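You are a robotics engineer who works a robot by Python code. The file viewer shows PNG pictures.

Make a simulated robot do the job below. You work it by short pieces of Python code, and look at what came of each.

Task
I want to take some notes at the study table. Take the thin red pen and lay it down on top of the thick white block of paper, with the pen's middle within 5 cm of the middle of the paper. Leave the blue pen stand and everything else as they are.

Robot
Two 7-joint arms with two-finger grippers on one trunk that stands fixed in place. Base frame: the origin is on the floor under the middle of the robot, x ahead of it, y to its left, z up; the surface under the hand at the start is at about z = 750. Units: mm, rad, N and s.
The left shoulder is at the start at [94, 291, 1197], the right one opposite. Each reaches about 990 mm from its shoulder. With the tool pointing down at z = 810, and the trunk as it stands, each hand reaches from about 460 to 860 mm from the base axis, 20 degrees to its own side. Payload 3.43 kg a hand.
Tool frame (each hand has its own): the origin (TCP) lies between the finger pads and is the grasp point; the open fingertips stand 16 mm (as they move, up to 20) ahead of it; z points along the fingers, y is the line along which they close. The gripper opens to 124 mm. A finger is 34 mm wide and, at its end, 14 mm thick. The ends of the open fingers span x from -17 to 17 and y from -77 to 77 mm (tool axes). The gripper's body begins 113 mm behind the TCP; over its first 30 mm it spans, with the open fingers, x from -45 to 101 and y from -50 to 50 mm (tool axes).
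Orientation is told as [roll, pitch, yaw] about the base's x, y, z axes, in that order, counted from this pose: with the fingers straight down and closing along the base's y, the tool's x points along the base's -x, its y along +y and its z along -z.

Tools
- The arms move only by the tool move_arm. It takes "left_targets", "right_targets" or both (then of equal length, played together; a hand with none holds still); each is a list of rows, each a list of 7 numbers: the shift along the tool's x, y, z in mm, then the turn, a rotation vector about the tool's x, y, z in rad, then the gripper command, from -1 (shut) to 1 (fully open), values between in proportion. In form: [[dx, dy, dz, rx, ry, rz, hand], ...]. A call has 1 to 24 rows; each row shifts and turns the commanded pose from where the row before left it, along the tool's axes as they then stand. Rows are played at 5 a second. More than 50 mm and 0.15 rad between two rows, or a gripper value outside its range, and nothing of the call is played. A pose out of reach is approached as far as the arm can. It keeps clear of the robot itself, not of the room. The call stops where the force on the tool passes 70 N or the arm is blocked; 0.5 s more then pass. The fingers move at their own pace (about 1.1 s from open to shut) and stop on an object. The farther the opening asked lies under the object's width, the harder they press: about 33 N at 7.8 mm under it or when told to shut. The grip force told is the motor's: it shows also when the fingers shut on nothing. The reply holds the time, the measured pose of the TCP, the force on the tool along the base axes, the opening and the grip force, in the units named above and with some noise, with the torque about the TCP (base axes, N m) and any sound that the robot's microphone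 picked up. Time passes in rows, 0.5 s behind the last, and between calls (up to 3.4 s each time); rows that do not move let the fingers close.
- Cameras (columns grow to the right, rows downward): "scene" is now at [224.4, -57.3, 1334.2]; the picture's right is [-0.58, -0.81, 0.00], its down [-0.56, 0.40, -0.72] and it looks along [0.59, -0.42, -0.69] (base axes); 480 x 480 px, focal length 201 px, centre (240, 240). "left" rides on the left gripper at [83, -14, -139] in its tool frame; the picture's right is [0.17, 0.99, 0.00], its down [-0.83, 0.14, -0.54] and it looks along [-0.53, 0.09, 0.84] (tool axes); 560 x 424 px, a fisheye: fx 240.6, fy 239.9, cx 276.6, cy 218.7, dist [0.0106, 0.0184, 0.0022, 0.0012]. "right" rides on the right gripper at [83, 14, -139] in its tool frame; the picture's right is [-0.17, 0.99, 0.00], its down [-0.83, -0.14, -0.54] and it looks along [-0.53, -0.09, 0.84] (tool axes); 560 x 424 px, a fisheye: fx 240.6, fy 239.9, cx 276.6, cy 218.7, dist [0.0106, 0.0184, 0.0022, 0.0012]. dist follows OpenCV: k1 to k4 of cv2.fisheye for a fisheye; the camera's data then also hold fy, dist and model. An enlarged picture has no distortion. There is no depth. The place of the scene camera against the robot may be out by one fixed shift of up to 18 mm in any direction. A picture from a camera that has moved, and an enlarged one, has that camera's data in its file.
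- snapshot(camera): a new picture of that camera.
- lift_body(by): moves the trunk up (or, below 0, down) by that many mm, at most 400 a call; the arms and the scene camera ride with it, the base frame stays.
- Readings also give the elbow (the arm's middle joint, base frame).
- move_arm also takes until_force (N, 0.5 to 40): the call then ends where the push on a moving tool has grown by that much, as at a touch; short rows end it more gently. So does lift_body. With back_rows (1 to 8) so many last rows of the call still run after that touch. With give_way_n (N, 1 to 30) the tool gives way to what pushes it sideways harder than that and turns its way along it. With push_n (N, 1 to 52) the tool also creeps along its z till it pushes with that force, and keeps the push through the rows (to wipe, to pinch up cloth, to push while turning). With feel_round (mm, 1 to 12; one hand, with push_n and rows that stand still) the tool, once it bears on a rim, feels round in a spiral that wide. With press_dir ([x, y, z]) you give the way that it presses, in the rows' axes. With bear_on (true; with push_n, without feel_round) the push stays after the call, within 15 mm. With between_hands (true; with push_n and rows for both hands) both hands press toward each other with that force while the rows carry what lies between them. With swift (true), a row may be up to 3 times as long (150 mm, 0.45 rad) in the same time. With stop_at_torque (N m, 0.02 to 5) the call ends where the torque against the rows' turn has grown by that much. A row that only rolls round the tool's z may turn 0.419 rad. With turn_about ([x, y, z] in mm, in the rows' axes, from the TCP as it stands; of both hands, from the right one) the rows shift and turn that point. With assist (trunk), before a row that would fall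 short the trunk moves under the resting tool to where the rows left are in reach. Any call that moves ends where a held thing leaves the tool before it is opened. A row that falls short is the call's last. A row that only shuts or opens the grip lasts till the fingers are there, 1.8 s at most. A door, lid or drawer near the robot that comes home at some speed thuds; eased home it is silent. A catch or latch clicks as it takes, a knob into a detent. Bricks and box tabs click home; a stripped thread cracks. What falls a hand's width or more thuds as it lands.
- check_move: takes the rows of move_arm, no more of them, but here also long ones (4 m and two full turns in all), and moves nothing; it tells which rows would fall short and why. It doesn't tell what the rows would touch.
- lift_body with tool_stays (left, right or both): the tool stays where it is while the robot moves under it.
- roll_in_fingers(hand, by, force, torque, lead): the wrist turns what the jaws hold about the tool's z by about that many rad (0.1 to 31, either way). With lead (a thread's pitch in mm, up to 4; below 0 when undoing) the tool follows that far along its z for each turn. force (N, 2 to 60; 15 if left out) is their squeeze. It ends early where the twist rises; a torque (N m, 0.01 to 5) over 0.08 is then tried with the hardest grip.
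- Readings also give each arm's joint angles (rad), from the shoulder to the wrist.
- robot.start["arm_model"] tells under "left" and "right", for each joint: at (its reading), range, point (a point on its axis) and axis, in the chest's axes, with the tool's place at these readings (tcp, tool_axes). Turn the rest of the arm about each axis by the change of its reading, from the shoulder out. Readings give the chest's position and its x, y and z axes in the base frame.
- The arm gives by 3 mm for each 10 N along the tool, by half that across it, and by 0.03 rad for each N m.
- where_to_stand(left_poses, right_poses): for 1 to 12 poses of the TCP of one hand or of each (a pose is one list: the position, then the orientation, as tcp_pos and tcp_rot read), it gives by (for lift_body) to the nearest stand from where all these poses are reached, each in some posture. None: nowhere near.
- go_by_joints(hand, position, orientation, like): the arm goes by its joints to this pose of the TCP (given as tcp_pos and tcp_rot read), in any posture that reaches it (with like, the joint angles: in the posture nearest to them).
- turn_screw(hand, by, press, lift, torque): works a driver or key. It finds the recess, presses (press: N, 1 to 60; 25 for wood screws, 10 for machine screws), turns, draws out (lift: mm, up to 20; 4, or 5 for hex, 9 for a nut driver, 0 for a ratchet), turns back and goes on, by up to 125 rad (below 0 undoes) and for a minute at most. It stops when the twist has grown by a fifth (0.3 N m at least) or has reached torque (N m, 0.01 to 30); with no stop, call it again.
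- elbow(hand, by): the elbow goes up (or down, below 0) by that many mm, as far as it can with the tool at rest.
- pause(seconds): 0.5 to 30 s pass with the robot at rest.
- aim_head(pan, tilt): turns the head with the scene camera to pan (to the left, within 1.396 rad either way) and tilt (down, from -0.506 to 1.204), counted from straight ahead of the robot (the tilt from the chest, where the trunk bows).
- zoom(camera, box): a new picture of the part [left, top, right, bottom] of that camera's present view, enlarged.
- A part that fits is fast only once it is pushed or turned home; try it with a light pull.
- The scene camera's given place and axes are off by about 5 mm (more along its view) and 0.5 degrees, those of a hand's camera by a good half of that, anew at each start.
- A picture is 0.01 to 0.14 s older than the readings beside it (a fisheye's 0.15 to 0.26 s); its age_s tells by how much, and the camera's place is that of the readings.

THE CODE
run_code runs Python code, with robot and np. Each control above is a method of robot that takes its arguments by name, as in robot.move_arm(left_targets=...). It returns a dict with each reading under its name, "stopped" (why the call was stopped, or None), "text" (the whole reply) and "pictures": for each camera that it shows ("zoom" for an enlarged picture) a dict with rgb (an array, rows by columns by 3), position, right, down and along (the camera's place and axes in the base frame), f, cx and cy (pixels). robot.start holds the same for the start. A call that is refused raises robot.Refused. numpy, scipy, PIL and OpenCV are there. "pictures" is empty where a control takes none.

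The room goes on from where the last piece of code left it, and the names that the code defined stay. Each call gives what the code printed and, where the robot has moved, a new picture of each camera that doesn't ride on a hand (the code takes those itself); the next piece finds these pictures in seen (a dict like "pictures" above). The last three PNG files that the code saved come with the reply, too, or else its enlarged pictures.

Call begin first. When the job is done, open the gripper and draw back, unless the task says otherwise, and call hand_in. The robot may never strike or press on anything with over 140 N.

Request:
begin()

```text
The code runs in /workdir/runs/start0.
t: 0.0
left_tcp_pos: [431.8, -44.4, 1117.9]
left_tcp_rot: [-0.002, 0.001, -0.002]
left_contact_force: [-0.6, -0.3, 0.0]
left_wrist_torque: [-0.01, -0.01, -0.01]
left_grip_width: 123.6
left_grasp_force: 0.1
left_joint angles: [2.808, -0.044, -1.557, 1.691, -1.459, 0.648, -2.936]
left_elbow: [397.2, 242.1, 1432.6]
right_tcp_pos: [444.0, -507.9, 1116.9]
right_tcp_rot: [-0.002, -0.001, -0.001]
right_contact_force: [0.0, -0.7, 1.2]
right_wrist_torque: [-0.01, 0.02, -0.01]
right_grip_width: 124.1
right_grasp_force: 0.0
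right_joint angles: [0.461, 2.32, 0.248, 1.969, -1.297, 0.703, 2.215]
right_elbow: [157.8, -565.4, 1460.4]
trunk travel left (down, up): [-350.0, 241.0]
chest position: [77.4, 0.3, 1208.4]
chest axes: [[0.8352, 0.0, -0.5499], [0.0, 1.0, 0.0], [0.5499, 0.0, 0.8352]]
head pan, tilt: [-0.623, 0.763]
at 0 s; pictures: scene
```

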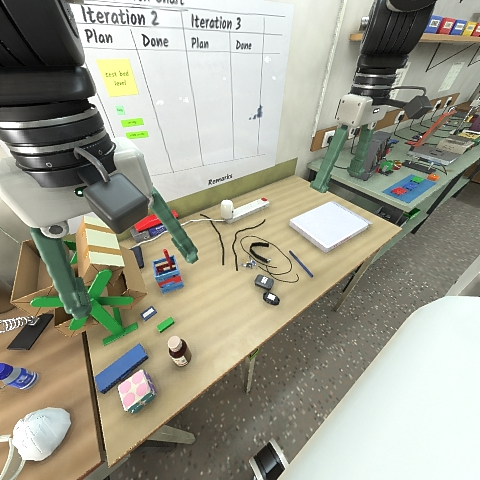

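```python
from PIL import Image
print(robot.start.keys())
sc=robot.start['pictures']['scene']
print({k:v for k,v in sc.items() if k!='rgb'})
def save(p,name):
    Image.fromarray(np.asarray(p['rgb']).astype(np.uint8)).save(name)
z1=robot.zoom(camera='scene',box=[125,220,225,320]); save(z1['pictures']['zoom'],'z1.png')
z2=robot.zoom(camera='scene',box=[240,170,400,330]); save(z2['pictures']['zoom'],'z2.png')
l=robot.snapshot(camera='left'); save(l['pictures']['left'],'l.png')
print({k:v for k,v in l['pictures']['left'].items() if k!='rgb'})
print(robot.start['arm_model'])
```

```text
dict_keys(['stopped', 'text', 't', 'left_tcp_pos', 'left_tcp_rot', 'left_contact_force', 'left_wrist_torque', 'left_grip_width', 'left_grasp_force', 'left_joint angles', 'left_elbow', 'right_tcp_pos', 'right_tcp_rot', 'right_contact_force', 'right_wrist_torque', 'right_grip_width', 'right_grasp_force', 'right_joint angles', 'right_elbow', 'trunk travel left (down, up)', 'chest position', 'chest axes', 'head pan, tilt', 'pictures', 'arm_model'])
{'position': array([ 224.4,  -57.3, 1334.2]), 'right': array([-0.5841, -0.8117,  0.    ]), 'down': array([-0.5604,  0.4033, -0.7234]), 'along': array([ 0.5872, -0.4226, -0.6904]), 'f': 200.7, 'cx': 240.0, 'cy': 240.0, 'age_s': 0.049}
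{'position': array([ 348.7,  -56.8, 1256.4]), 'right': array([-1.647e-01,  9.864e-01, -3.000e-04]), 'down': array([0.8305, 0.1388, 0.5393]), 'along': array([ 0.532 ,  0.0885, -0.8421]), 'f': 240.6, 'cx': 276.6, 'cy': 218.7, 'fy': 239.9, 'dist': array([0.0106, 0.0184, 0.0022, 0.0012]), 'model': 'fisheye', 'age_s': 0.19}
{'left': {'at': [2.80876, -0.04363, -1.55683, 1.69053, -1.45997, 0.64734, -2.93634], 'range': [[-1.15192, 2.96706], [-0.40143, 2.56563], [-2.56563, 2.56563], [0.03491, 2.51327], [-1.46608, 1.46608], [-2.00713, 2.00713], [-3.00197, 3.00197]], 'point': [[20.0, 216.0, 0.0], [20.0, 291.0, 0.0], [57.7, 285.9, 109.0], [144.7, 242.1, 362.2], [136.8, -34.3, 351.1], [211.6, -44.2, 323.7], [241.8, -44.2, 277.7]], 'axis': [[0.0, -1.0, 0.0], [-0.9451, 0.0, 0.3267], [-0.3264, 0.0436, -0.9442], [0.9448, -0.0139, -0.3272], [-0.3208, 0.1626, -0.9331], [0.1703, 0.979, 0.1121], [-0.5498, 0.0, 0.8353]], 'slides': [False, False, False, False, False, False, False], 'tcp': [346.3, -44.2, 119.0], 'tool_axes': [[-0.8353, 0.0, -0.5498], [0.0, 1.0, 0.0], [0.5498, 0.0, -0.8353]]}, 'right': {'at': [0.46129, 2.32024, 0.24731, 1.96908, -1.29695, 0.70354, 2.21412], 'range': [[-1.15192, 2.96706], [-0.40143, 2.56563], [-2.56563, 2.56563], [0.03491, 2.51327], [-1.46608, 1.46608], [-2.00713, 2.00713], [-3.00197, 3.00197]], 'point': [[20.0, -216.1, 0.0], [20.0, -291.0, 0.0], [-15.0, -375.5, 70.4], [-71.3, -567.3, 253.7], [161.6, -466.6, 364.2], [221.3, -508.1, 330.2], [251.6, -508.1, 284.2]], 'axis': [[0.0, -1.0, 0.0], [-0.8955, 0.0, -0.4451], [-0.3032, -0.7321, 0.61], [-0.5351, 0.6605, 0.5267], [0.0263, -0.6101, 0.7919], [0.6682, 0.5999, 0.44], [0.5499, 0.0001, -0.8352]], 'slides': [False, False, False, False, False, False, False], 'tcp': [356.1, -508.1, 125.5], 'tool_axes': [[-0.8352, -0.0001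, -0.5499], [-0.0001, 1.0, 0.0], [0.5499, 0.0001, -0.8352]]}}
at 0 s; pictures: z1.png, z2.png, l.png
```

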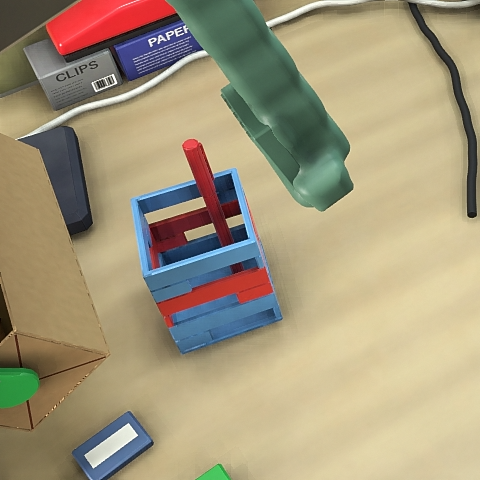

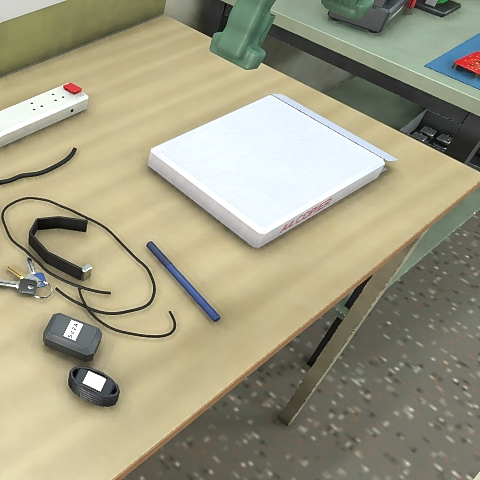

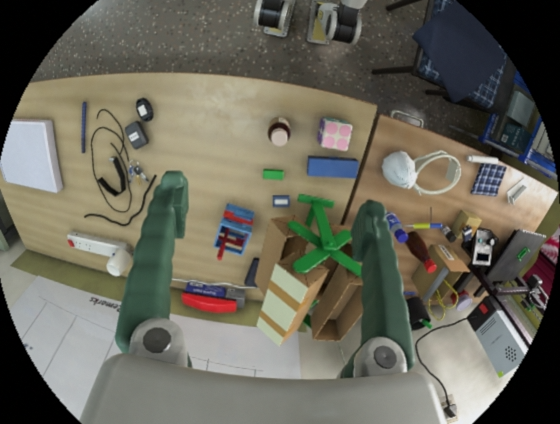

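```python
zl=robot.zoom(camera='left',box=[190,185,280,275]); save(zl['pictures']['zoom'],'z1.png')
print({k:v for k,v in zl['pictures']['zoom'].items() if k!='rgb'},zl['pictures']['zoom']['rgb'].shape)
zs=robot.zoom(camera='scene',box=[130,230,210,310]); save(zs['pictures']['zoom'],'z2.png')
print({k:v for k,v in zs['pictures']['zoom'].items() if k!='rgb'})
r=robot.snapshot(camera='right'); save(r['pictures']['right'],'r.png')
print({k:v for k,v in r['pictures']['right'].items() if k!='rgb'})
```

```text
{'position': array([ 348.7,  -56.8, 1256.4]), 'right': array([-1.647e-01,  9.864e-01, -3.000e-04]), 'down': array([0.8305, 0.1388, 0.5393]), 'along': array([ 0.532 ,  0.0885, -0.8421]), 'f': 1410.8, 'cx': 539.4, 'cy': 207.8, 'age_s': 0.19} (560, 560, 3)
{'position': array([ 224.4,  -57.3, 1334.2]), 'right': array([-0.5841, -0.8117,  0.    ]), 'down': array([-0.5604,  0.4033, -0.7234]), 'along': array([ 0.5872, -0.4226, -0.6904]), 'f': 1204.2, 'cx': 660.0, 'cy': 60.0, 'age_s': 0.049}
{'position': array([ 358.5, -493.5, 1256.6]), 'right': array([0.1677, 0.9858, 0.0011]), 'down': array([ 0.8304, -0.1419,  0.5388]), 'along': array([ 0.5312, -0.0895, -0.8424]), 'f': 240.6, 'cx': 276.6, 'cy': 218.7, 'fy': 239.9, 'dist': array([0.0106, 0.0184, 0.0022, 0.0012]), 'model': 'fisheye', 'age_s': 0.209}
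at 0 s; pictures: z1.png, z2.png, r.png
```

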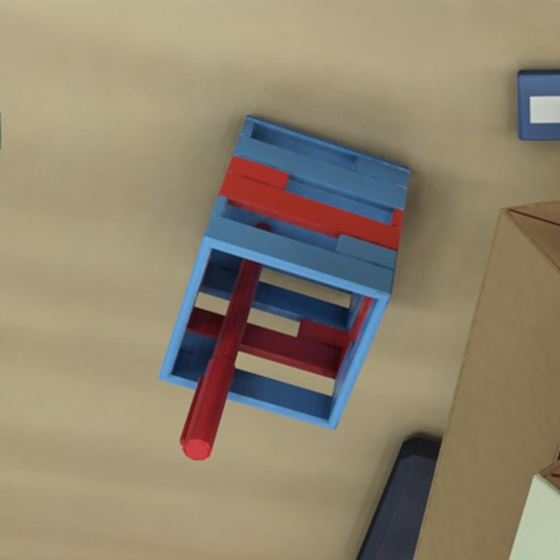

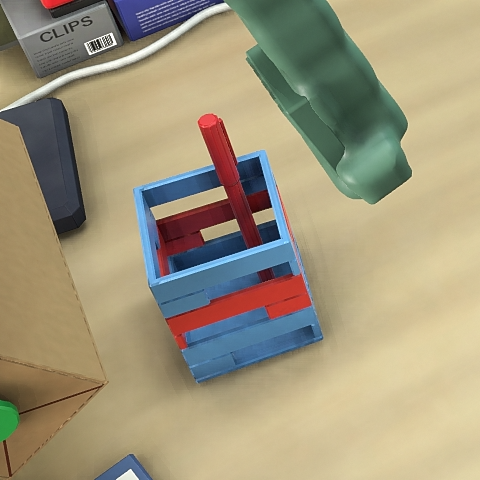

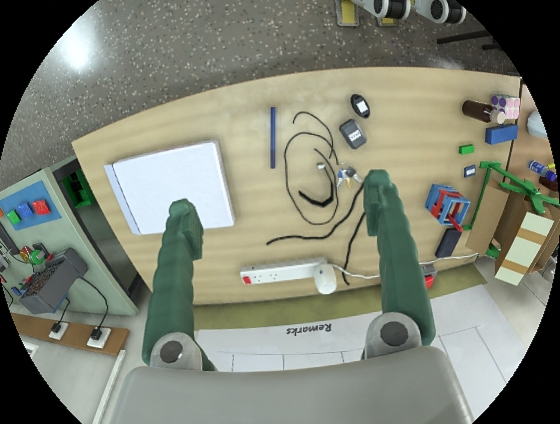

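```python
zr=robot.zoom(camera='right',box=[415,170,485,240]); save(zr['pictures']['zoom'],'z1.png')
zp=robot.zoom(camera='right',box=[90,110,250,270]); save(zp['pictures']['zoom'],'z2.png')
zsp=robot.zoom(camera='scene',box=[280,180,380,280]); save(zsp['pictures']['zoom'],'z3.png')
for z in (zr,zp,zsp): print({k:v for k,v in z['pictures']['zoom'].items() if k!='rgb'})
```

```text
{'position': array([ 358.5, -493.5, 1256.6]), 'right': array([0.1677, 0.9858, 0.0011]), 'down': array([ 0.8304, -0.1419,  0.5388]), 'along': array([ 0.5312, -0.0895, -0.8424]), 'f': 1088.5, 'cx': -702.1, 'cy': 364.0, 'age_s': 0.209}
{'position': array([ 358.5, -493.5, 1256.6]), 'right': array([0.1677, 0.9858, 0.0011]), 'down': array([ 0.8304, -0.1419,  0.5388]), 'along': array([ 0.5312, -0.0895, -0.8424]), 'f': 600.2, 'cx': 626.7, 'cy': 382.1, 'age_s': 0.209}
{'position': array([ 224.4,  -57.3, 1334.2]), 'right': array([-0.5841, -0.8117,  0.    ]), 'down': array([-0.5604,  0.4033, -0.7234]), 'along': array([ 0.5872, -0.4226, -0.6904]), 'f': 963.4, 'cx': -192.0, 'cy': 288.0, 'age_s': 0.049}
at 0 s; pictures: z1.png, z2.png, z3.png
```

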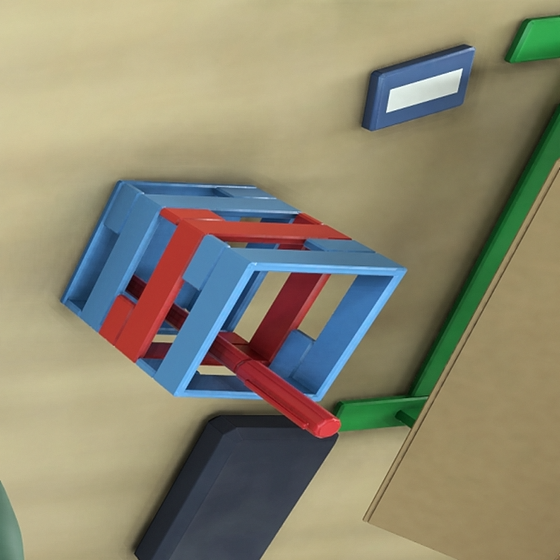

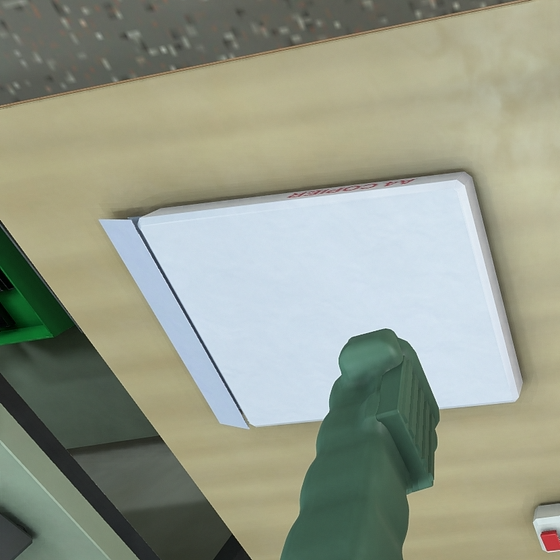

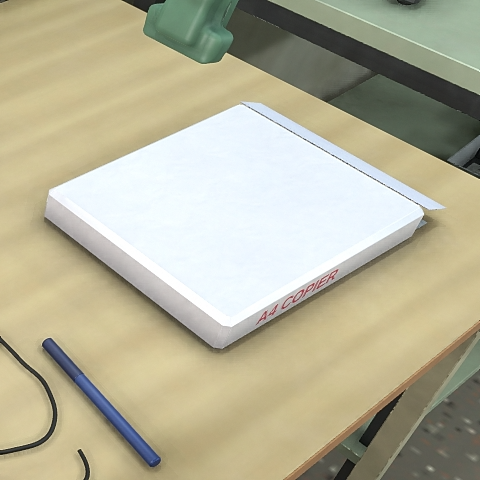

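```python
def ray(p,u,v):
    if p.get('model')=='fisheye':
        import cv2
        K=np.array([[p['f'],0,p['cx']],[0,p['fy'],p['cy']],[0,0,1]])
        x,y=cv2.fisheye.undistortPoints(np.array([[[u,v]]],float),K,np.array(p['dist']))[0,0]
    else:
        x=(u-p['cx'])/p['f']; y=(v-p['cy'])/p['f']
    d=x*np.array(p['right'])+y*np.array(p['down'])+np.array(p['along'])
    return np.array(p['position'],float),d/np.linalg.norm(d)
def tri(*obs):
    A=np.zeros((3,3));b=np.zeros(3);R=[]
    for p,u,v in obs:
        o,d=ray(p,u,v);M=np.eye(3)-np.outer(d,d);A+=M;b+=M@o;R.append((o,M))
    X=np.linalg.solve(A,b)
    return X,[round(float(np.linalg.norm(M@(X-o))),1) for o,M in R]
def onz(p,u,v,z):
    o,d=ray(p,u,v);return o+d*(z-o[2])/d[2]
def proj(p,X):
    d=np.array(X)-p['position'];x,y,z=d@p['right'],d@p['down'],d@p['along']
    if p.get('model')=='fisheye':
        r=np.hypot(x,y);th=np.arctan2(r,z);k=p['dist'];td=th*(1+k[0]*th**2+k[1]*th**4+k[2]*th**6+k[3]*th**8)
        return np.array([p['cx']+p['f']*td*x/r,p['cy']+p['fy']*td*y/r])
    return np.array([p['cx']+p['f']*x/z,p['cy']+p['f']*y/z])
np.set_printoptions(precision=3,suppress=True)
L=zl['pictures']['zoom'];S=zs['pictures']['zoom'];Rr=zr['pictures']['zoom'];P=zp['pictures']['zoom'];SP=zsp['pictures']['zoom']
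print('top',tri((L,197,449),(Rr,327,428)),tri((L,197,449),(Rr,327,428),(S,208,121)))
print('cap end',tri((L,226,358),(Rr,245,368)),tri((L,226,358),(Rr,245,368),(S,230,183)))
for n,a,b,c in [('near-right',(205,238),(250,263),(291,240)),('near-left',(391,294),(407,270),(150,286)),('far-left',(335,428),(322,400),(135,188)),('far-right',(160,379),(176,396),(265,151))]:
    print(n,tri((L,*a),(Rr,*b)),tri((L,*a),(Rr,*b),(S,*c)))
print('base near right',tri((L,248,116),(Rr,120,181)),tri((L,248,116),(Rr,120,181),(S,323,339)))
for a,b in [((462,180),(228,321)),((517,399),(51,190)),((250,425),(242,104)),((140,218),(424,211))]:
    print(tri((P,*a),(SP,*b)))
```

```text
top (array([ 691.965, -118.196,  893.488]), [1.7, 1.7]) (array([ 693.167, -117.337,  893.584]), [1.2, 2.6, 2.2])
cap end (array([ 692.041, -117.409,  845.664]), [0.5, 0.5]) (array([ 693.22 , -116.663,  845.927]), [1.0, 1.6, 2.4])
near-right (array([ 639.735, -127.572,  842.685]), [1.9, 1.9]) (array([ 640.536, -127.348,  843.605]), [0.7, 3.1, 2.4])
near-left (array([654.017, -60.29 , 842.586]), [1.3, 1.3]) (array([654.922, -59.851, 843.215]), [0.4, 2.4, 2.3])
far-left (array([719.796, -74.624, 843.729]), [1.6, 1.6]) (array([720.641, -74.285, 844.415]), [0.6, 2.7, 2.2])
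far-right (array([ 706.287, -141.612,  843.647]), [1.7, 1.7]) (array([ 707.267, -140.944,  843.618]), [1.2, 2.5, 1.7])
base near right (array([ 639.188, -127.721,  755.299]), [1.7, 1.7]) (array([ 640.314, -127.025,  755.576]), [0.9, 2.9, 2.5])
(array([ 455.746, -632.859,  795.318]), [4.8, 4.8])
(array([ 660.065, -648.534,  787.419]), [3.9, 3.9])
(array([ 646.065, -912.423,  787.676]), [4.2, 4.2])
(array([ 440.181, -885.817,  797.379]), [4.1, 4.1])
at 0 s; pictures: none, as the robot has not moved
```

```python
from scipy.spatial.transform import Rotation as Rot
R0=np.diag([-1.,1,-1])
def e2R(e): return Rot.from_euler('xyz',e).as_matrix()@R0
def R2e(R): return Rot.from_matrix(R@R0.T).as_euler('xyz')
def ori(alpha,theta,up=True):
    a,t=np.radians(alpha),np.radians(theta)
    z=np.array([np.cos(a)*np.sin(t),np.sin(a)*np.sin(t),-np.cos(t)])
    x=np.array([np.cos(a)*np.cos(t),np.sin(a)*np.cos(t),np.sin(t)])
    if not up:x=-x
    return np.c_[x,np.cross(z,x),z]
def row(p0,Ra,p1,Rb,g):
    return list(Ra.T@(np.array(p1)-p0))+list(Rot.from_matrix(Ra.T@Rb).as_rotvec())+[g]
# pen line from planes
def plane(p,a,b):
    o,d1=ray(p,*a);_,d2=ray(p,*b);n=np.cross(d1,d2);return n/np.linalg.norm(n)
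nL=plane(L,(197,449),(262,228));nR=plane(Rr,(327,428),(135,285));nS=plane(S,(208,121),(267,275))
print('pen dir',np.linalg.svd(np.array([nL,nR,nS]))[2][-1])
st=robot.start
p0=np.array(st['right_tcp_pos']);Ra=e2R(st['right_tcp_rot'])
for up in (True,False):
  for al in (0,30,60,90):
    for th in (90,75):
        Rg=ori(al,th,up);pg=np.array([692,-118,875.])-Rg[:,2]*10
        pre=pg-Rg[:,2]*100
        rows=[row(p0,Ra,pre+[0,0,100],Rg,1),row(pre+[0,0,100],Rg,pre,Rg,1),row(pre,Rg,pg,Rg,1),row(pg,Rg,pg+[0,0,120],Rg,1)]
        c=robot.check_move(right_targets=rows)
        print(up,al,th,c['text'][:400].replace('\n',' | '))
```

```text
pen dir [-0.008 -0.003 -1.   ]
True 0 90 right hand would fall short: row 1, 2, 3, 4 (row 1: joint 2, 5 at its end (1 is at the shoulder); short by 339.0 mm and 2.426 rad; another posture of the arm reaches the last pose; with assist the robot looks for a place from which the rows are in reach)
True 0 75 right hand would fall short: row 1, 2, 3, 4 (row 1: joint 2, 5 at its end (1 is at the shoulder); short by 318.0 mm and 2.321 rad; the last pose is in reach with the trunk moved by 50.0 mm; with assist the robot looks for a place from which the rows are in reach)
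True 30 90 right hand would fall short: row 1, 2, 3, 4 (row 1: joint 7 at its end (1 is at the shoulder); short by 253.0 mm and 1.78 rad; another posture of the arm reaches the last pose; with assist the robot looks for a place from which the rows are in reach)
True 30 75 right hand would fall short: row 1, 2, 3, 4 (row 1: joint 5, 7 at its end (1 is at the shoulder); short by 263.0 mm and 1.85 rad; another posture of the arm reaches the last pose; with assist the robot looks for a place from which the rows are in reach)
True 60 90 right hand would fall short: row 1, 2, 3, 4 (row 1: joint 5, 7 at its end (1 is at the shoulder); short by 181.0 mm and 1.152 rad; another posture of the arm reaches the last pose; with assist the robot looks for a place from which the rows are in reach)
True 60 75 right hand would fall short: row 1, 2, 3, 4 (row 1: joint 5, 7 at its end (1 is at the shoulder); short by 204.0 mm and 1.274 rad; another posture of the arm reaches the last pose; with assist the robot looks for a place from which the rows are in reach)
True 90 90 right hand would fall short: row 1, 2, 3, 4 (row 1: joint 1, 2, 5, 7 at its end (1 is at the shoulder); short by 25.0 mm and 0.14 rad; another posture of the arm reaches the last pose; with assist the robot looks for a place from which the rows are in reach)
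True 90 75 right hand would fall short: row 1, 2, 3, 4 (row 1: joint 5, 7 at its end (1 is at the shoulder); short by 84.0 mm and 0.419 rad; another posture of the arm reaches the last pose; with assist the robot looks for a place from which the rows are in reach)
False 0 90 right hand would fall short: row 1, 2, 3, 4 (row 1: joint 4 at its end (1 is at the shoulder); short by 285.0 mm and 1.012 rad; another posture of the arm reaches the last pose; with assist the robot looks for a place from which the rows are in reach)
False 0 75 right hand would fall short: row 1, 2, 3, 4 (row 1: joint 2, 4, 7 at its end (1 is at the shoulder); short by 242.0 mm and 0.733 rad; the last pose is in reach with the trunk moved by 50.0 mm; with assist the robot looks for a place from which the rows are in reach)
False 30 90 right hand would fall short: row 1, 2, 3 (row 1: joint 4 at its end (1 is at the shoulder); short by 209.0 mm and 0.873 rad; another posture of the arm reaches the last pose; with assist the robot looks for a place from which the rows are in reach)
False 30 75 right hand would fall short: row 1 (row 1: joint 4 at its end (1 is at the shoulder); short by 126.0 mm and 0.454 rad; another posture of the arm reaches the last pose; with assist the robot looks for a place from which the rows are in reach)
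False 60 90 every row is in reach
False 60 75 every row is in reach
False 90 90 right hand would fall short: row 1, 2, 3, 4 (row 1: joint 1 at its end (1 is at the shoulder); short by 13.0 mm and 0.07 rad; another posture of the arm reaches the last pose; with assist the robot looks for a place from which the rows are in reach)
False 90 75 every row is in reach
at 0 s; pictures: scene
```

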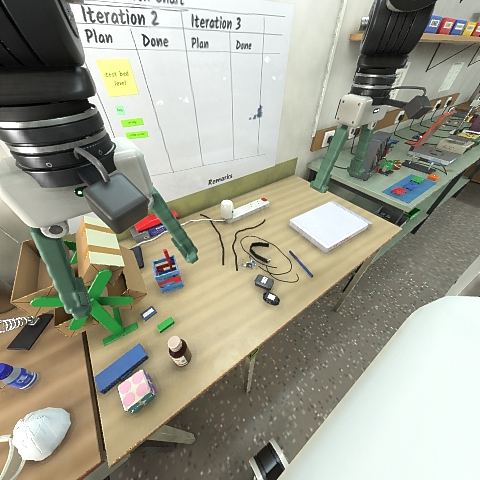

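```python
cur={'r':robot.snapshot(camera='right')}
print(cur['r'].keys())
cmd={'right':(np.array(st['right_tcp_pos'],float),e2R(st['right_tcp_rot'])),'left':(np.array(st['left_tcp_pos'],float),e2R(st['left_tcp_rot']))}
last={'v':st}
def pose(h='right'):
    v=last['v'];return np.array(v[h+'_tcp_pos'],float),e2R(v[h+'_tcp_rot'])
def mkrows(p0,Ra,p1,Rb,g,step=30,astep=0.1,n=None):
    rv=Rot.from_matrix(Ra.T@Rb).as_rotvec();p1=np.array(p1,float)
    if n is None:n=max(1,int(np.ceil(max(np.linalg.norm(p1-p0)/step,np.linalg.norm(rv)/astep))))
    rows=[];R=Ra
    for i in range(n):
        rows.append([float(a) for a in list(R.T@(p1-p0)/n)+list(rv/n)+[g]]);R=R@Rot.from_rotvec(rv/n).as_matrix()
    return rows
def show(v,h='right'):
    print('t',v['t'],'stopped',v['stopped'])
    for k in ('_tcp_pos','_tcp_rot','_contact_force','_wrist_torque','_grip_width','_grasp_force','_joint angles','_elbow'):print(' ',h+k,v.get(h+k))
    for ln in v['text'].split('\n'):
        if not ln.startswith(('left_','right_','t:','chest axes','head pan','trunk travel')):print('  >',ln)
def go(p1,Rb,g,h='right',step=30,astep=0.1,n=None,tail=0,**kw):
    p0,Ra=cmd[h]
    rows=mkrows(p0,Ra,p1,Rb,g,step,astep,n)+[[0,0,0,0,0,0,g]]*tail
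    assert len(rows)<=24,len(rows)
    v=robot.move_arm(**{h+'_targets':rows},**kw);last['v']=v
    cmd[h]=(np.array(p1,float),Rb) if not v['stopped'] else pose(h)
    show(v,h)
    p,R=pose(h);print('  err',p-np.array(p1),Rot.from_matrix(R@Rb.T).as_rotvec())
    return v
Rg=ori(60,75,False);pen=np.array([692.,-118,876])
pre=pen-Rg[:,2]*130+[0,0,60]
print(robot.check_move(right_targets=mkrows(*cmd['right'],pre,Rg,1,30,0.09))['text'])
v=go(pre,Rg,1,astep=0.09)
r=robot.snapshot(camera='right'); save(r['pictures']['right'],'r.png')
l=robot.snapshot(camera='left'); save(l['pictures']['left'],'l.png')
```

```text
dict_keys(['stopped', 'text', 'taken', 'pictures'])
every row is in reach
t 4.3 stopped None
  right_tcp_pos [628.8, -228.2, 968.1]
  right_tcp_rot [0.001, -1.311, 1.044]
  right_contact_force [1.2, 0.5, -1.0]
  right_wrist_torque [-0.03, -0.02, 0.03]
  right_grip_width 124.1
  right_grasp_force 0.1
  right_joint angles [-0.644, 2.091, 0.546, 1.937, 0.445, 0.248, 1.421]
  right_elbow [294.9, -617.4, 1239.8]
  > right joints allow a turn about the tool's z of: [1.571, -4.538]
  > chest position: [77.5, 0.2, 1208.4]
  err [-0.415 -1.453 -1.546] [ 0.002 -0.001 -0.002]
at 4 s; pictures: scene, r.png, l.png
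```

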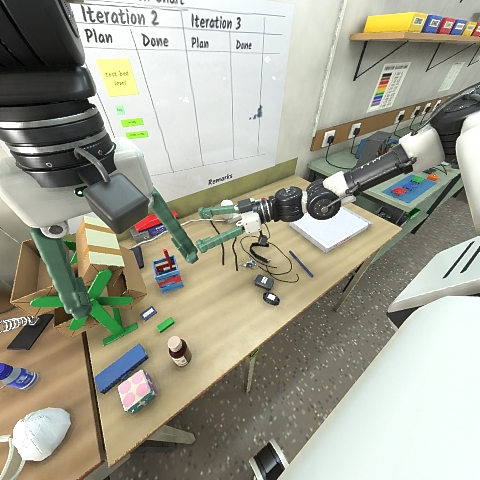

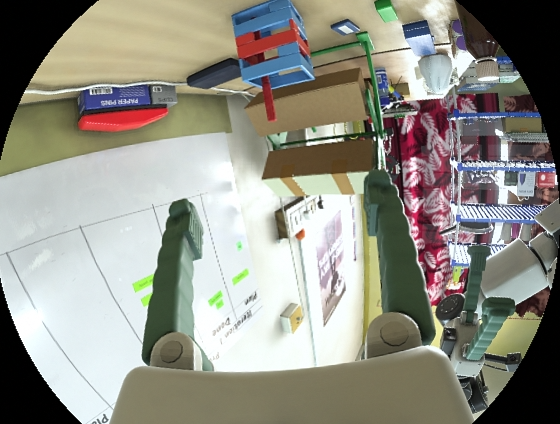

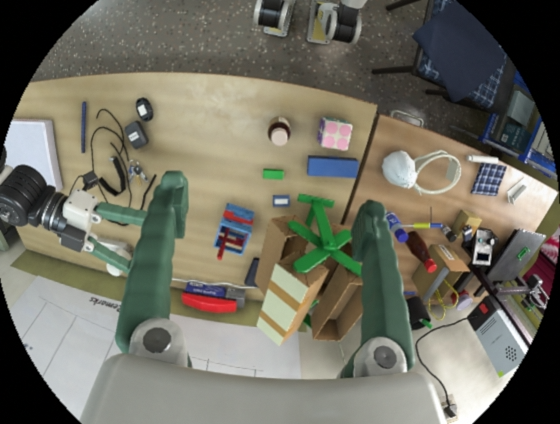

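```python
A=robot.zoom(camera='right',box=[210,0,340,130])['pictures']['zoom'];save(A,'z1.png')
B=robot.zoom(camera='scene',box=[185,185,285,285])['pictures']['zoom'];save(B,'z2.png')
C=robot.zoom(camera='right',box=[130,160,250,280])['pictures']['zoom'];save(C,'z3.png')
print(proj(A,[692,-118,893.5]),proj(A,[692,-117.4,845.7]))
```

```text
[268.202 533.688] [248.5   405.114]
at 4 s; pictures: z1.png, z2.png, z3.png
```

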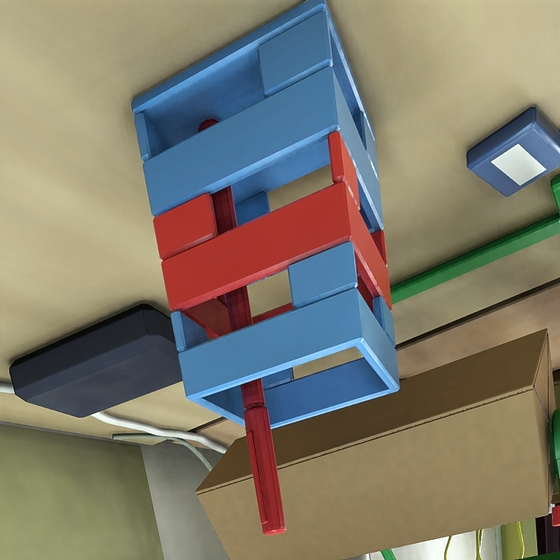

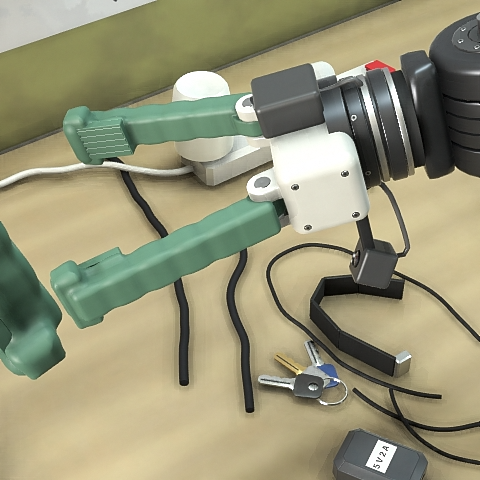

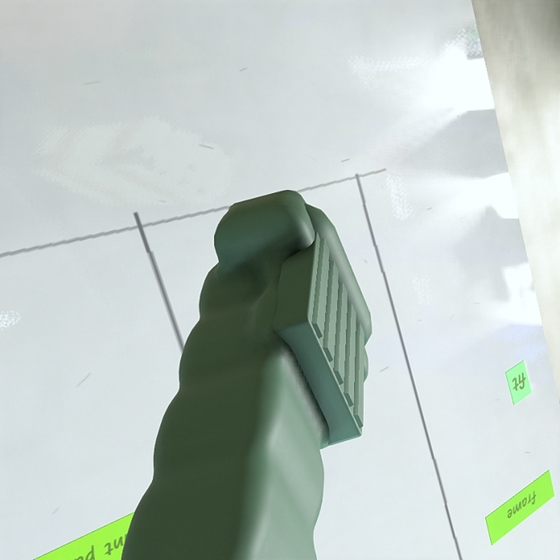

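```python
p,R=pose()
def ontooly(pic,u,v,y,p,R):
    o,d=ray(pic,u,v);o=R.T@(o-p);d=R.T@d;return o+d*(y-o[1])/d[1]
for uv in [(307,320),(316,235),(361,437),(366,350),(371,330),(322,208),(300,192)]:
    print(uv,ontooly(C,*uv,-62,p,R))
print('top',tri((L,197,449),(A,274,532)),tri((Rr,327,428),(A,274,532)),tri((L,197,449),(Rr,327,428),(S,208,121),(A,274,532)))
print('cap',tri((L,226,358),(A,255,406)),tri((Rr,245,368),(A,255,406)))
o,d=ray(A,209,126);t=((np.array([692,-118])-o[:2])@d[:2])/(d[:2]@d[:2]);print('foot',o+t*d)
print('dia',np.linalg.norm(np.array([692,-118,870])-A['position'])*np.arccos(ray(A,251,470)[1]@ray(A,275,466)[1]))
LP=robot.zoom(camera='left',box=[0,100,110,210])['pictures']['zoom'];save(LP,'z1.png')
```

```text
(307, 320) [  0.656 -62.     -5.259]
(316, 235) [  9.232 -62.      9.835]
(361, 437) [-27.244 -62.     -5.204]
(366, 350) [-17.922 -62.     10.128]
(371, 330) [-16.79  -62.     15.376]
(322, 208) [ 11.494 -62.     16.109]
(300, 192) [ 17.834 -62.     10.656]
top (array([ 690.992, -117.376,  894.473]), [1.8, 1.8]) (array([ 688.848, -119.464,  893.702]), [0.6, 0.6]) (array([ 691.882, -117.094,  894.04 ]), [1.7, 2.3, 2.6, 2.1])
cap (array([ 690.192, -116.893,  847.199]), [0.9, 0.9]) (array([ 688.959, -119.196,  847.53 ]), [0.9, 0.9])
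foot [ 690.259 -116.881  758.455]
dia 9.888945493325032
at 4 s; pictures: z1.png
```

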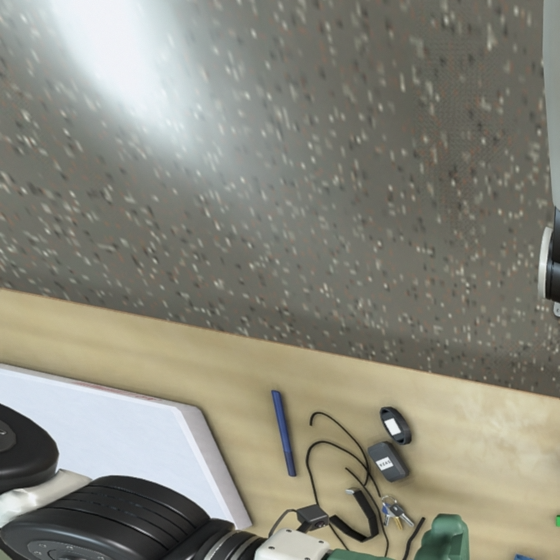

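```python
Rg=ori(60,85,False);pen=np.array([689.5,-118.5,875])
pre=pen-Rg[:,2]*90+[0,0,10]
g10=10/124*2-1
rows=mkrows(*cmd['right'],pre,Rg,g10,15,0.09)
print(robot.check_move(right_targets=rows+[row(pre,Rg,pen,Rg,g10),row(pen,Rg,pen+[0,0,130],Rg,g10)])['text'])
v=go(pre,Rg,g10,step=15,tail=3)
r=robot.snapshot(camera='right')['pictures']['right']; save(r,'r.png')
C=robot.zoom(camera='right',box=[215,100,335,220])['pictures']['zoom'];save(C,'z1.png')
p,R=pose();sc=robot.snapshot(camera='scene')['pictures']['scene'];u,w=proj(sc,p)
B=robot.zoom(camera='scene',box=[int(u-55),int(w-45),int(u+45),int(w+55)])['pictures']['zoom'];save(B,'z2.png')
```

```text
every row is in reach
t 6.2 stopped None
  right_tcp_pos [643.8, -195.7, 892.0]
  right_tcp_rot [-0.02, -1.483, 1.071]
  right_contact_force [0.6, 0.8, 0.7]
  right_wrist_torque [-0.02, 0.01, 0.0]
  right_grip_width 10.1
  right_grasp_force 0.0
  right_joint angles [-1.077, 2.258, 0.688, 1.689, 0.808, 0.279, 1.386]
  right_elbow [349.9, -573.9, 1148.5]
  > right joints allow a turn about the tool's z of: [1.571, -4.538]
  > chest position: [77.5, 0.4, 1208.4]
  err [-0.871  0.446 -0.844] [-0.001 -0.001  0.004]
at 6 s; pictures: scene, r.png, z1.png, z2.png
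```

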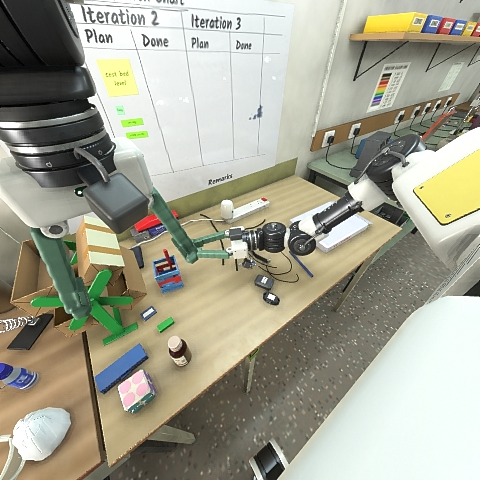

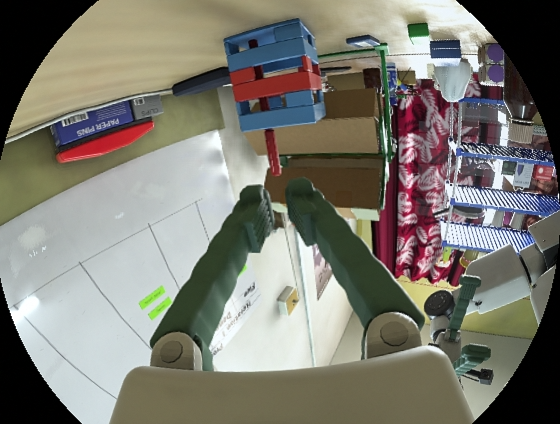

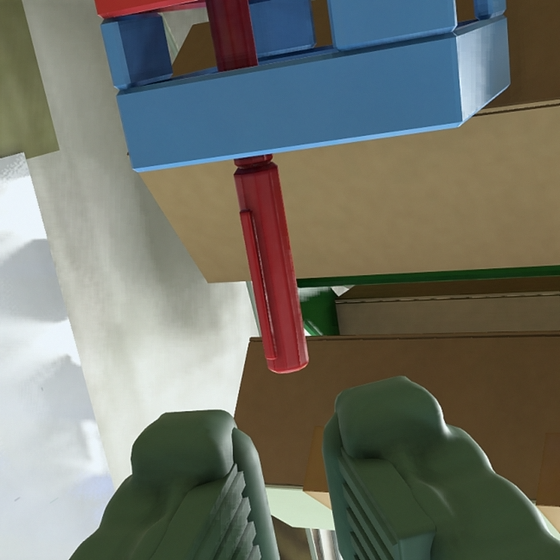

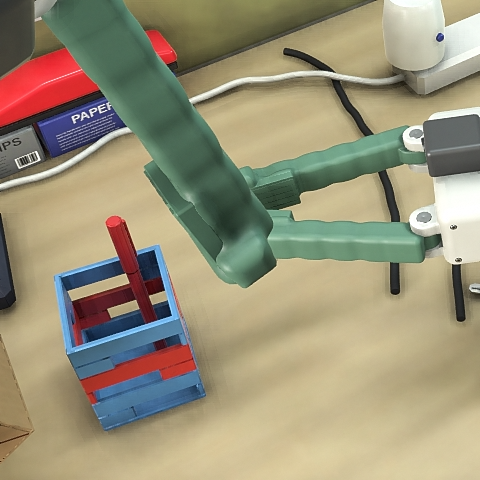

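```python
pl,Rl=cmd['left']
print(robot.check_move(left_targets=mkrows(pl,Rl,pl+[0,110,0],Rl,-0.7))['text'])
v=go(pl+[0,110,0],Rl,-0.7,h='left',step=20)
l=robot.snapshot(camera='left')['pictures']['left']; save(l,'l.png')
p,R=pose()
def zoomat(cam,X,half):
    s=robot.snapshot(camera=cam)['pictures'][cam];u,w=proj(s,X)
    H,W=s['rgb'].shape[:2]
    u=int(np.clip(u,half,W-half));w=int(np.clip(w,half,H-half))
    return robot.zoom(camera=cam,box=[u-half,w-half,u+half,w+half])['pictures']['zoom']
D=zoomat('left',(p+pen)/2,45);save(D,'z1.png')
E=zoomat('right',p+R[:,2]*5,45);save(E,'z2.png')
print('top',tri((A,274,532),(C,289,366)),tri((Rr,327,428),(A,274,532),(C,289,366)))
o,d=ray(C,289,366);X=tri((Rr,327,428),(A,274,532),(C,289,366))[0];print(R.T@(X-p))
```

```text
every row is in reach
t 7.9 stopped None
  left_tcp_pos [431.8, 66.0, 1117.8]
  left_tcp_rot [-0.002, -0.001, 0.0]
  left_contact_force [0.2, -0.4, 0.3]
  left_wrist_torque [0.01, 0.02, -0.03]
  left_grip_width 18.1
  left_grasp_force 0.2
  left_joint angles [2.923, 0.239, -1.696, 1.99, -1.295, 0.703, -2.909]
  left_elbow [365.8, 351.3, 1460.5]
  > left joints allow a turn about the tool's z of: [0.0, -5.934]
  > chest position: [77.4, 0.5, 1208.7]
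  err [ 0.   0.4 -0.1] [-0.    -0.002  0.002]
top (array([ 687.481, -119.259,  893.623]), [0.6, 0.6]) (array([ 688.181, -119.313,  893.788]), [1.3, 0.2, 1.2])
[-9.448 -0.802 87.989]
at 8 s; pictures: scene, l.png, z1.png, z2.png
```

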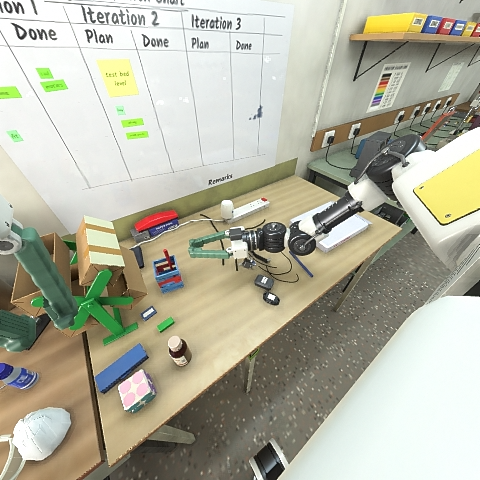

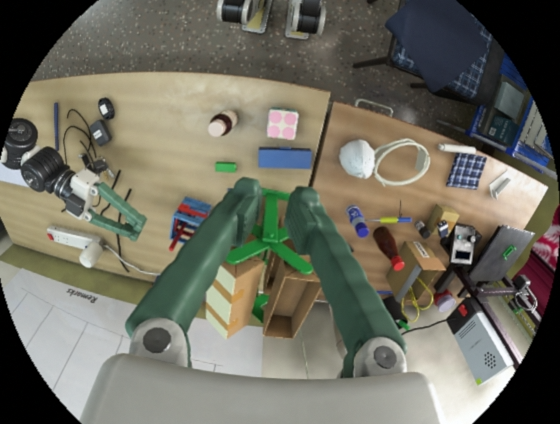

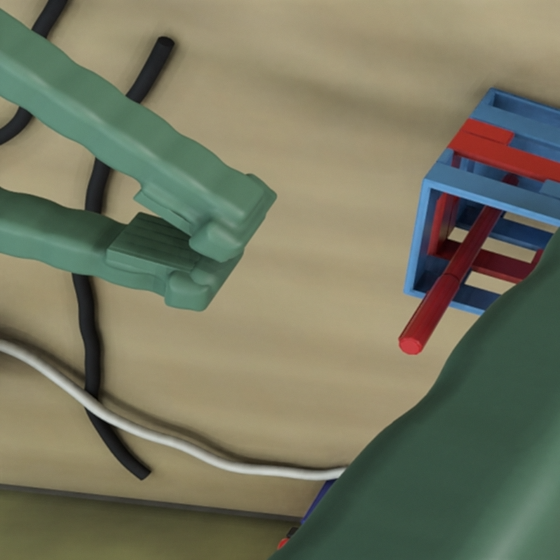

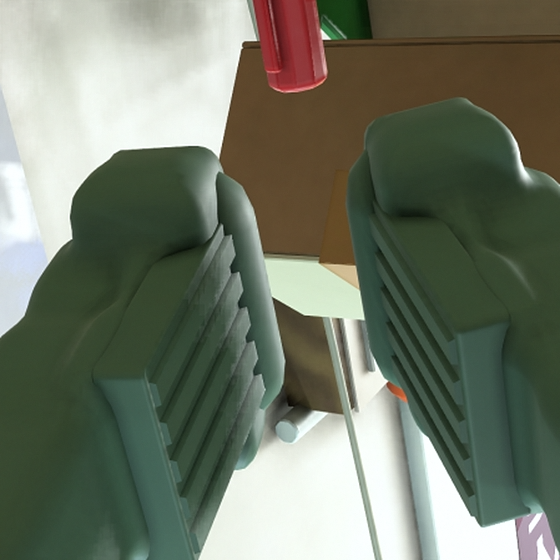

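```python
X,e=tri((D,143,213),(E,147,377));print('pad rear bottom',R.T@(X-p),e)
def ontoolx(pic,u,v,x,p,R):
    o,d=ray(pic,u,v);o=R.T@(o-p);d=R.T@d;return o+d*(x-o[0])/d[0]
for uv in [(147,377),(222,228),(457,335),(372,208),(218,172),(366,150)]:print(uv,ontoolx(E,*uv,11,p,R))
for uv in [(107,252),(165,275)]:print(uv,ontoolx(D,*uv,-11,p,R))
for uv in [(205,310),(168,300),(224,262),(190,243)]:print(uv,ontoolx(D,*uv,-17,p,R))
X,e=tri((D,411,346),(C,289,366));print('pen top',X,R.T@(X-p),e)
```

```text
pad rear bottom [  6.077 -12.399 -21.737] [1.0, 1.0]
(147, 377) [ 11.    -10.272 -27.911]
(222, 228) [11.    -4.521 -0.402]
(457, 335) [ 11.     18.232 -28.169]
(372, 208) [11.    11.693 -0.955]
(218, 172) [11.    -5.642 13.844]
(366, 150) [11.    11.624 13.675]
(107, 252) [-11.    -23.437 -24.536]
(165, 275) [-11.    -22.471  -3.078]
(205, 310) [-17.    -25.286  16.096]
(168, 300) [-17.    -28.286   2.763]
(224, 262) [-17.      3.987  13.278]
(190, 243) [-17.      5.946  -0.236]
pen top [ 689.819 -116.059  895.747] [-11.715  -0.618  91.444] [1.2, 1.2]
at 8 s; pictures: none, as the robot has not moved
```

```python
g45=45/124*2-1
pen=np.array([689.5,-118.8,875])
v=go(pen-Rg[:,2]*45,Rg,g45,step=10,tail=1)
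v=go(pen-Rg[:,2]*20,Rg,g45,step=5,until_force=4)
p,R=pose()
D=zoomat('left',pen,40);save(D,'z1.png')
E=zoomat('right',p+R[:,2]*15,60);save(E,'z2.png')
F=zoomat('scene',pen,40);save(F,'z3.png')
```

```text
t 9.3 stopped None
  right_tcp_pos [667.4, -156.0, 880.0]
  right_tcp_rot [-0.019, -1.484, 1.072]
  right_contact_force [0.5, 0.5, 0.1]
  right_wrist_torque [-0.02, 0.03, -0.01]
  right_grip_width 45.7
  right_grasp_force 0.0
  right_joint angles [-1.131, 2.363, 0.74, 1.613, 0.808, 0.223, 1.41]
  right_elbow [375.9, -546.2, 1132.5]
  > right joints allow a turn about the tool's z of: [1.571, -4.538]
  > chest position: [77.5, 0.4, 1208.7]
  err [0.314 1.623 1.078] [-0.    -0.002  0.006]
t 11.0 stopped None
  right_tcp_pos [677.9, -136.0, 877.5]
  right_tcp_rot [-0.022, -1.482, 1.075]
  right_contact_force [-0.2, 0.2, -0.3]
  right_wrist_torque [0.04, 0.0, 0.01]
  right_grip_width 45.7
  right_grasp_force 0.0
  right_joint angles [-1.145, 2.417, 0.766, 1.576, 0.796, 0.195, 1.428]
  right_elbow [387.8, -531.0, 1126.4]
  > right joints allow a turn about the tool's z of: [1.571, -4.538]
  > chest position: [77.4, 0.3, 1208.7]
  err [-1.638  0.055  0.757] [-0.002 -0.001  0.006]
at 11 s; pictures: scene, z1.png, z2.png, z3.png
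```

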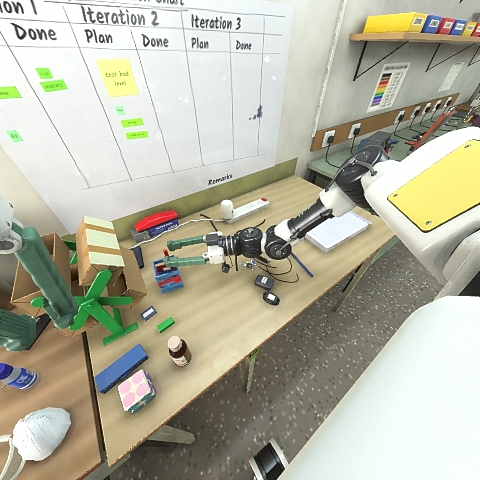

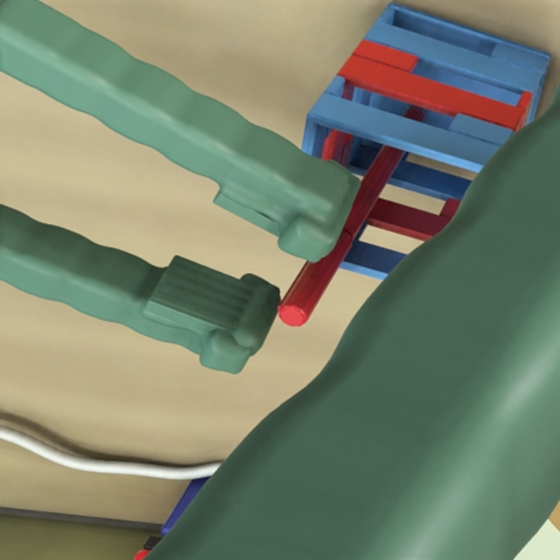

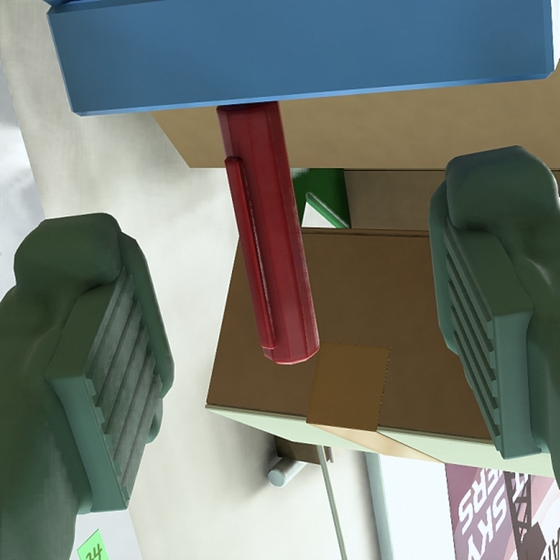

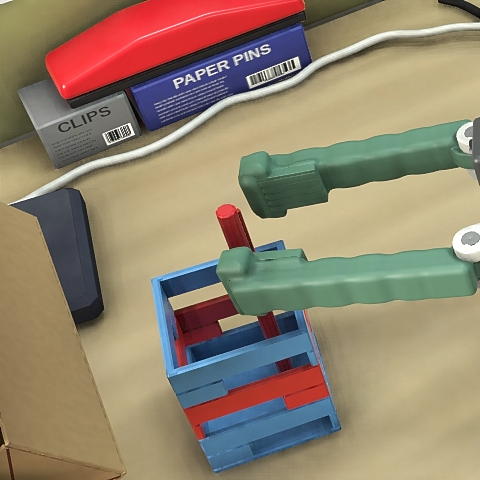

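```python
X,e=tri((D,293,315),(E,291,354));print('pen top D/E',R.T@(X-p),e)
X,e=tri((F,227,211),(E,291,354));print('pen top F/E',R.T@(X-p),e)
X,e=tri((D,293,315),(F,227,211),(E,291,354));print('pen top',R.T@(X-p),e)
for n,o in [('pad rear bottom',((D,176,256),(E,85,373),(F,328,200))),('pad rear top',((D,150,300),(E,128,508),(F,320,165))),('pad front bottom',((D,252,281),(E,131,279),(F,272,210)))]:
    X,e=tri(*o);print(n,R.T@(X-p),e)
for uv in [(240,372),(201,358),(320,261),(278,243)]:print(uv,ontoolx(D,*uv,-16,p,R))
print(ontoolx(D,293,315,-16,p,R))
```

```text
pen top D/E [-19.283  -2.891  22.163] [1.9, 1.9]
pen top F/E [-19.61   -2.834  23.571] [1.5, 1.5]
pen top [-19.901  -3.129  22.581] [1.7, 1.0, 2.3]
pad rear bottom [  6.673 -27.671 -18.359] [2.5, 3.1, 1.5]
pad rear top [-17.327 -28.072 -19.538] [1.3, 3.7, 2.7]
pad front bottom [  5.995 -24.371   9.264] [3.2, 2.6, 2.9]
(240, 372) [-16.    -46.949  18.662]
(201, 358) [-16.    -47.929   4.53 ]
(320, 261) [-16.     20.535  18.562]
(278, 243) [-16.     20.025   3.666]
[-16.     -8.914  21.974]
at 11 s; pictures: none, as the robot has not moved
```

```python
pc,Rc=cmd['right']
tgt=pc+Rc@np.array([0,-2.8,19])
v=go(tgt,Rg,g45,step=4,until_force=4)
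g24=24/124*2-1
v=go(tgt,Rg,g24,n=1,tail=2)
p,R=pose()
D=zoomat('left',pen,40);save(D,'z1.png')
E=zoomat('right',p+R[:,2]*5,50);save(E,'z2.png')
F=zoomat('scene',pen,40);save(F,'z3.png')
```

```text
t 12.4 stopped None
  right_tcp_pos [690.0, -121.2, 876.6]
  right_tcp_rot [-0.014, -1.482, 1.068]
  right_contact_force [-0.3, -0.2, 0.0]
  right_wrist_torque [0.0, -0.02, -0.01]
  right_grip_width 45.7
  right_grasp_force 0.0
  right_joint angles [-1.159, 2.456, 0.787, 1.536, 0.785, 0.185, 1.447]
  right_elbow [399.3, -517.0, 1122.8]
  > right joints allow a turn about the tool's z of: [1.571, -4.538]
  > chest position: [77.4, 0.3, 1208.7]
  err [-1.427 -0.137  1.513] [-0.002 -0.     0.007]
t 13.6 stopped None
  right_tcp_pos [690.0, -121.4, 876.5]
  right_tcp_rot [-0.016, -1.484, 1.068]
  right_contact_force [0.2, 0.8, 0.2]
  right_wrist_torque [-0.01, -0.03, 0.02]
  right_grip_width 24.4
  right_grasp_force 0.0
  right_joint angles [-1.159, 2.456, 0.787, 1.536, 0.785, 0.185, 1.447]
  right_elbow [399.3, -517.0, 1122.8]
  > right joints allow a turn about the tool's z of: [1.571, -4.538]
  > chest position: [77.4, 0.3, 1208.7]
  err [-1.427 -0.337  1.413] [-0.    -0.001  0.005]
at 14 s; pictures: scene, z1.png, z2.png, z3.png
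```

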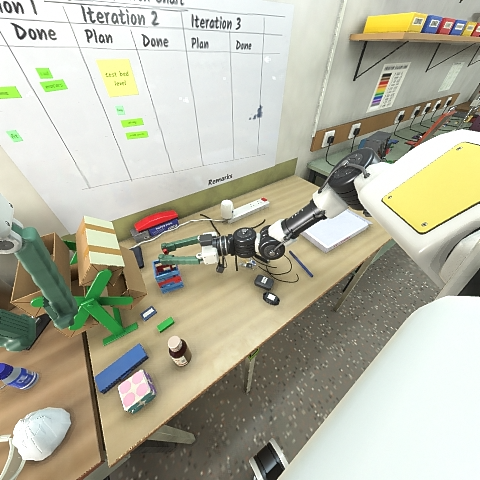

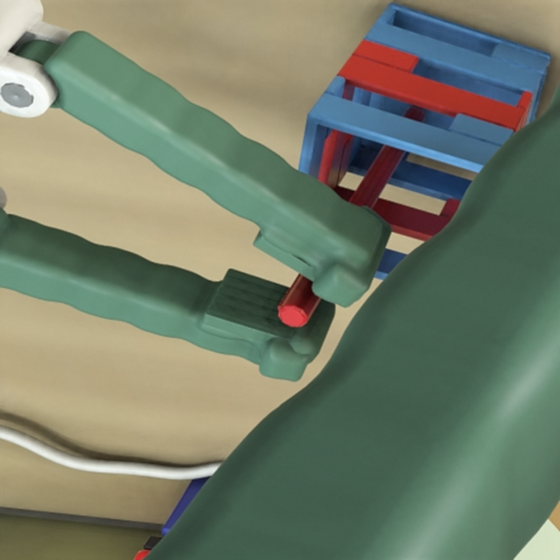

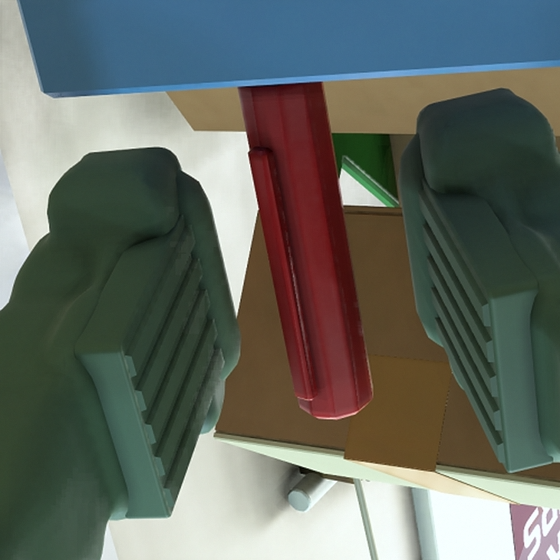

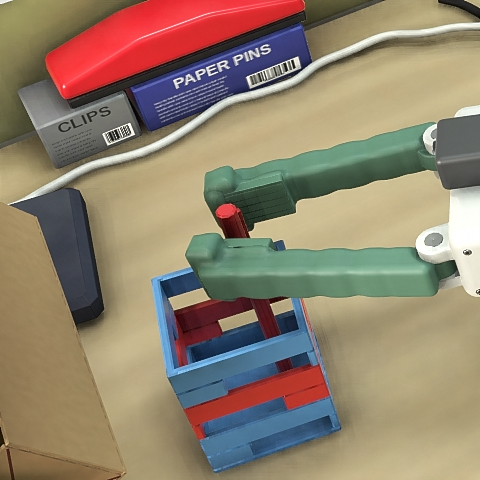

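```python
gw=lambda w:w/124*2-1
gH=gw(4.5)
v=robot.move_arm(right_targets=[[0,0,0,0,0,0,gw(w)] for w in (19,15,12,9,6.5,4.5,4.5,4.5)]);last['v']=v;show(v)
p,R=pose()
D=zoomat('left',pen,40);save(D,'z1.png')
E=zoomat('right',p+R[:,2]*5,50);save(E,'z2.png')
F=zoomat('scene',pen,40);save(F,'z3.png')
```

```text
t 16.2 stopped None
  right_tcp_pos [690.0, -121.4, 876.5]
  right_tcp_rot [-0.016, -1.484, 1.068]
  right_contact_force [0.6, 0.8, 0.6]
  right_wrist_torque [-0.03, 0.0, -0.02]
  right_grip_width 4.4
  right_grasp_force 0.0
  right_joint angles [-1.159, 2.456, 0.787, 1.536, 0.785, 0.185, 1.447]
  right_elbow [399.3, -517.0, 1122.8]
  > right joints allow a turn about the tool's z of: [1.571, -4.538]
  > chest position: [77.4, 0.3, 1208.7]
at 16 s; pictures: scene, z1.png, z2.png, z3.png
```

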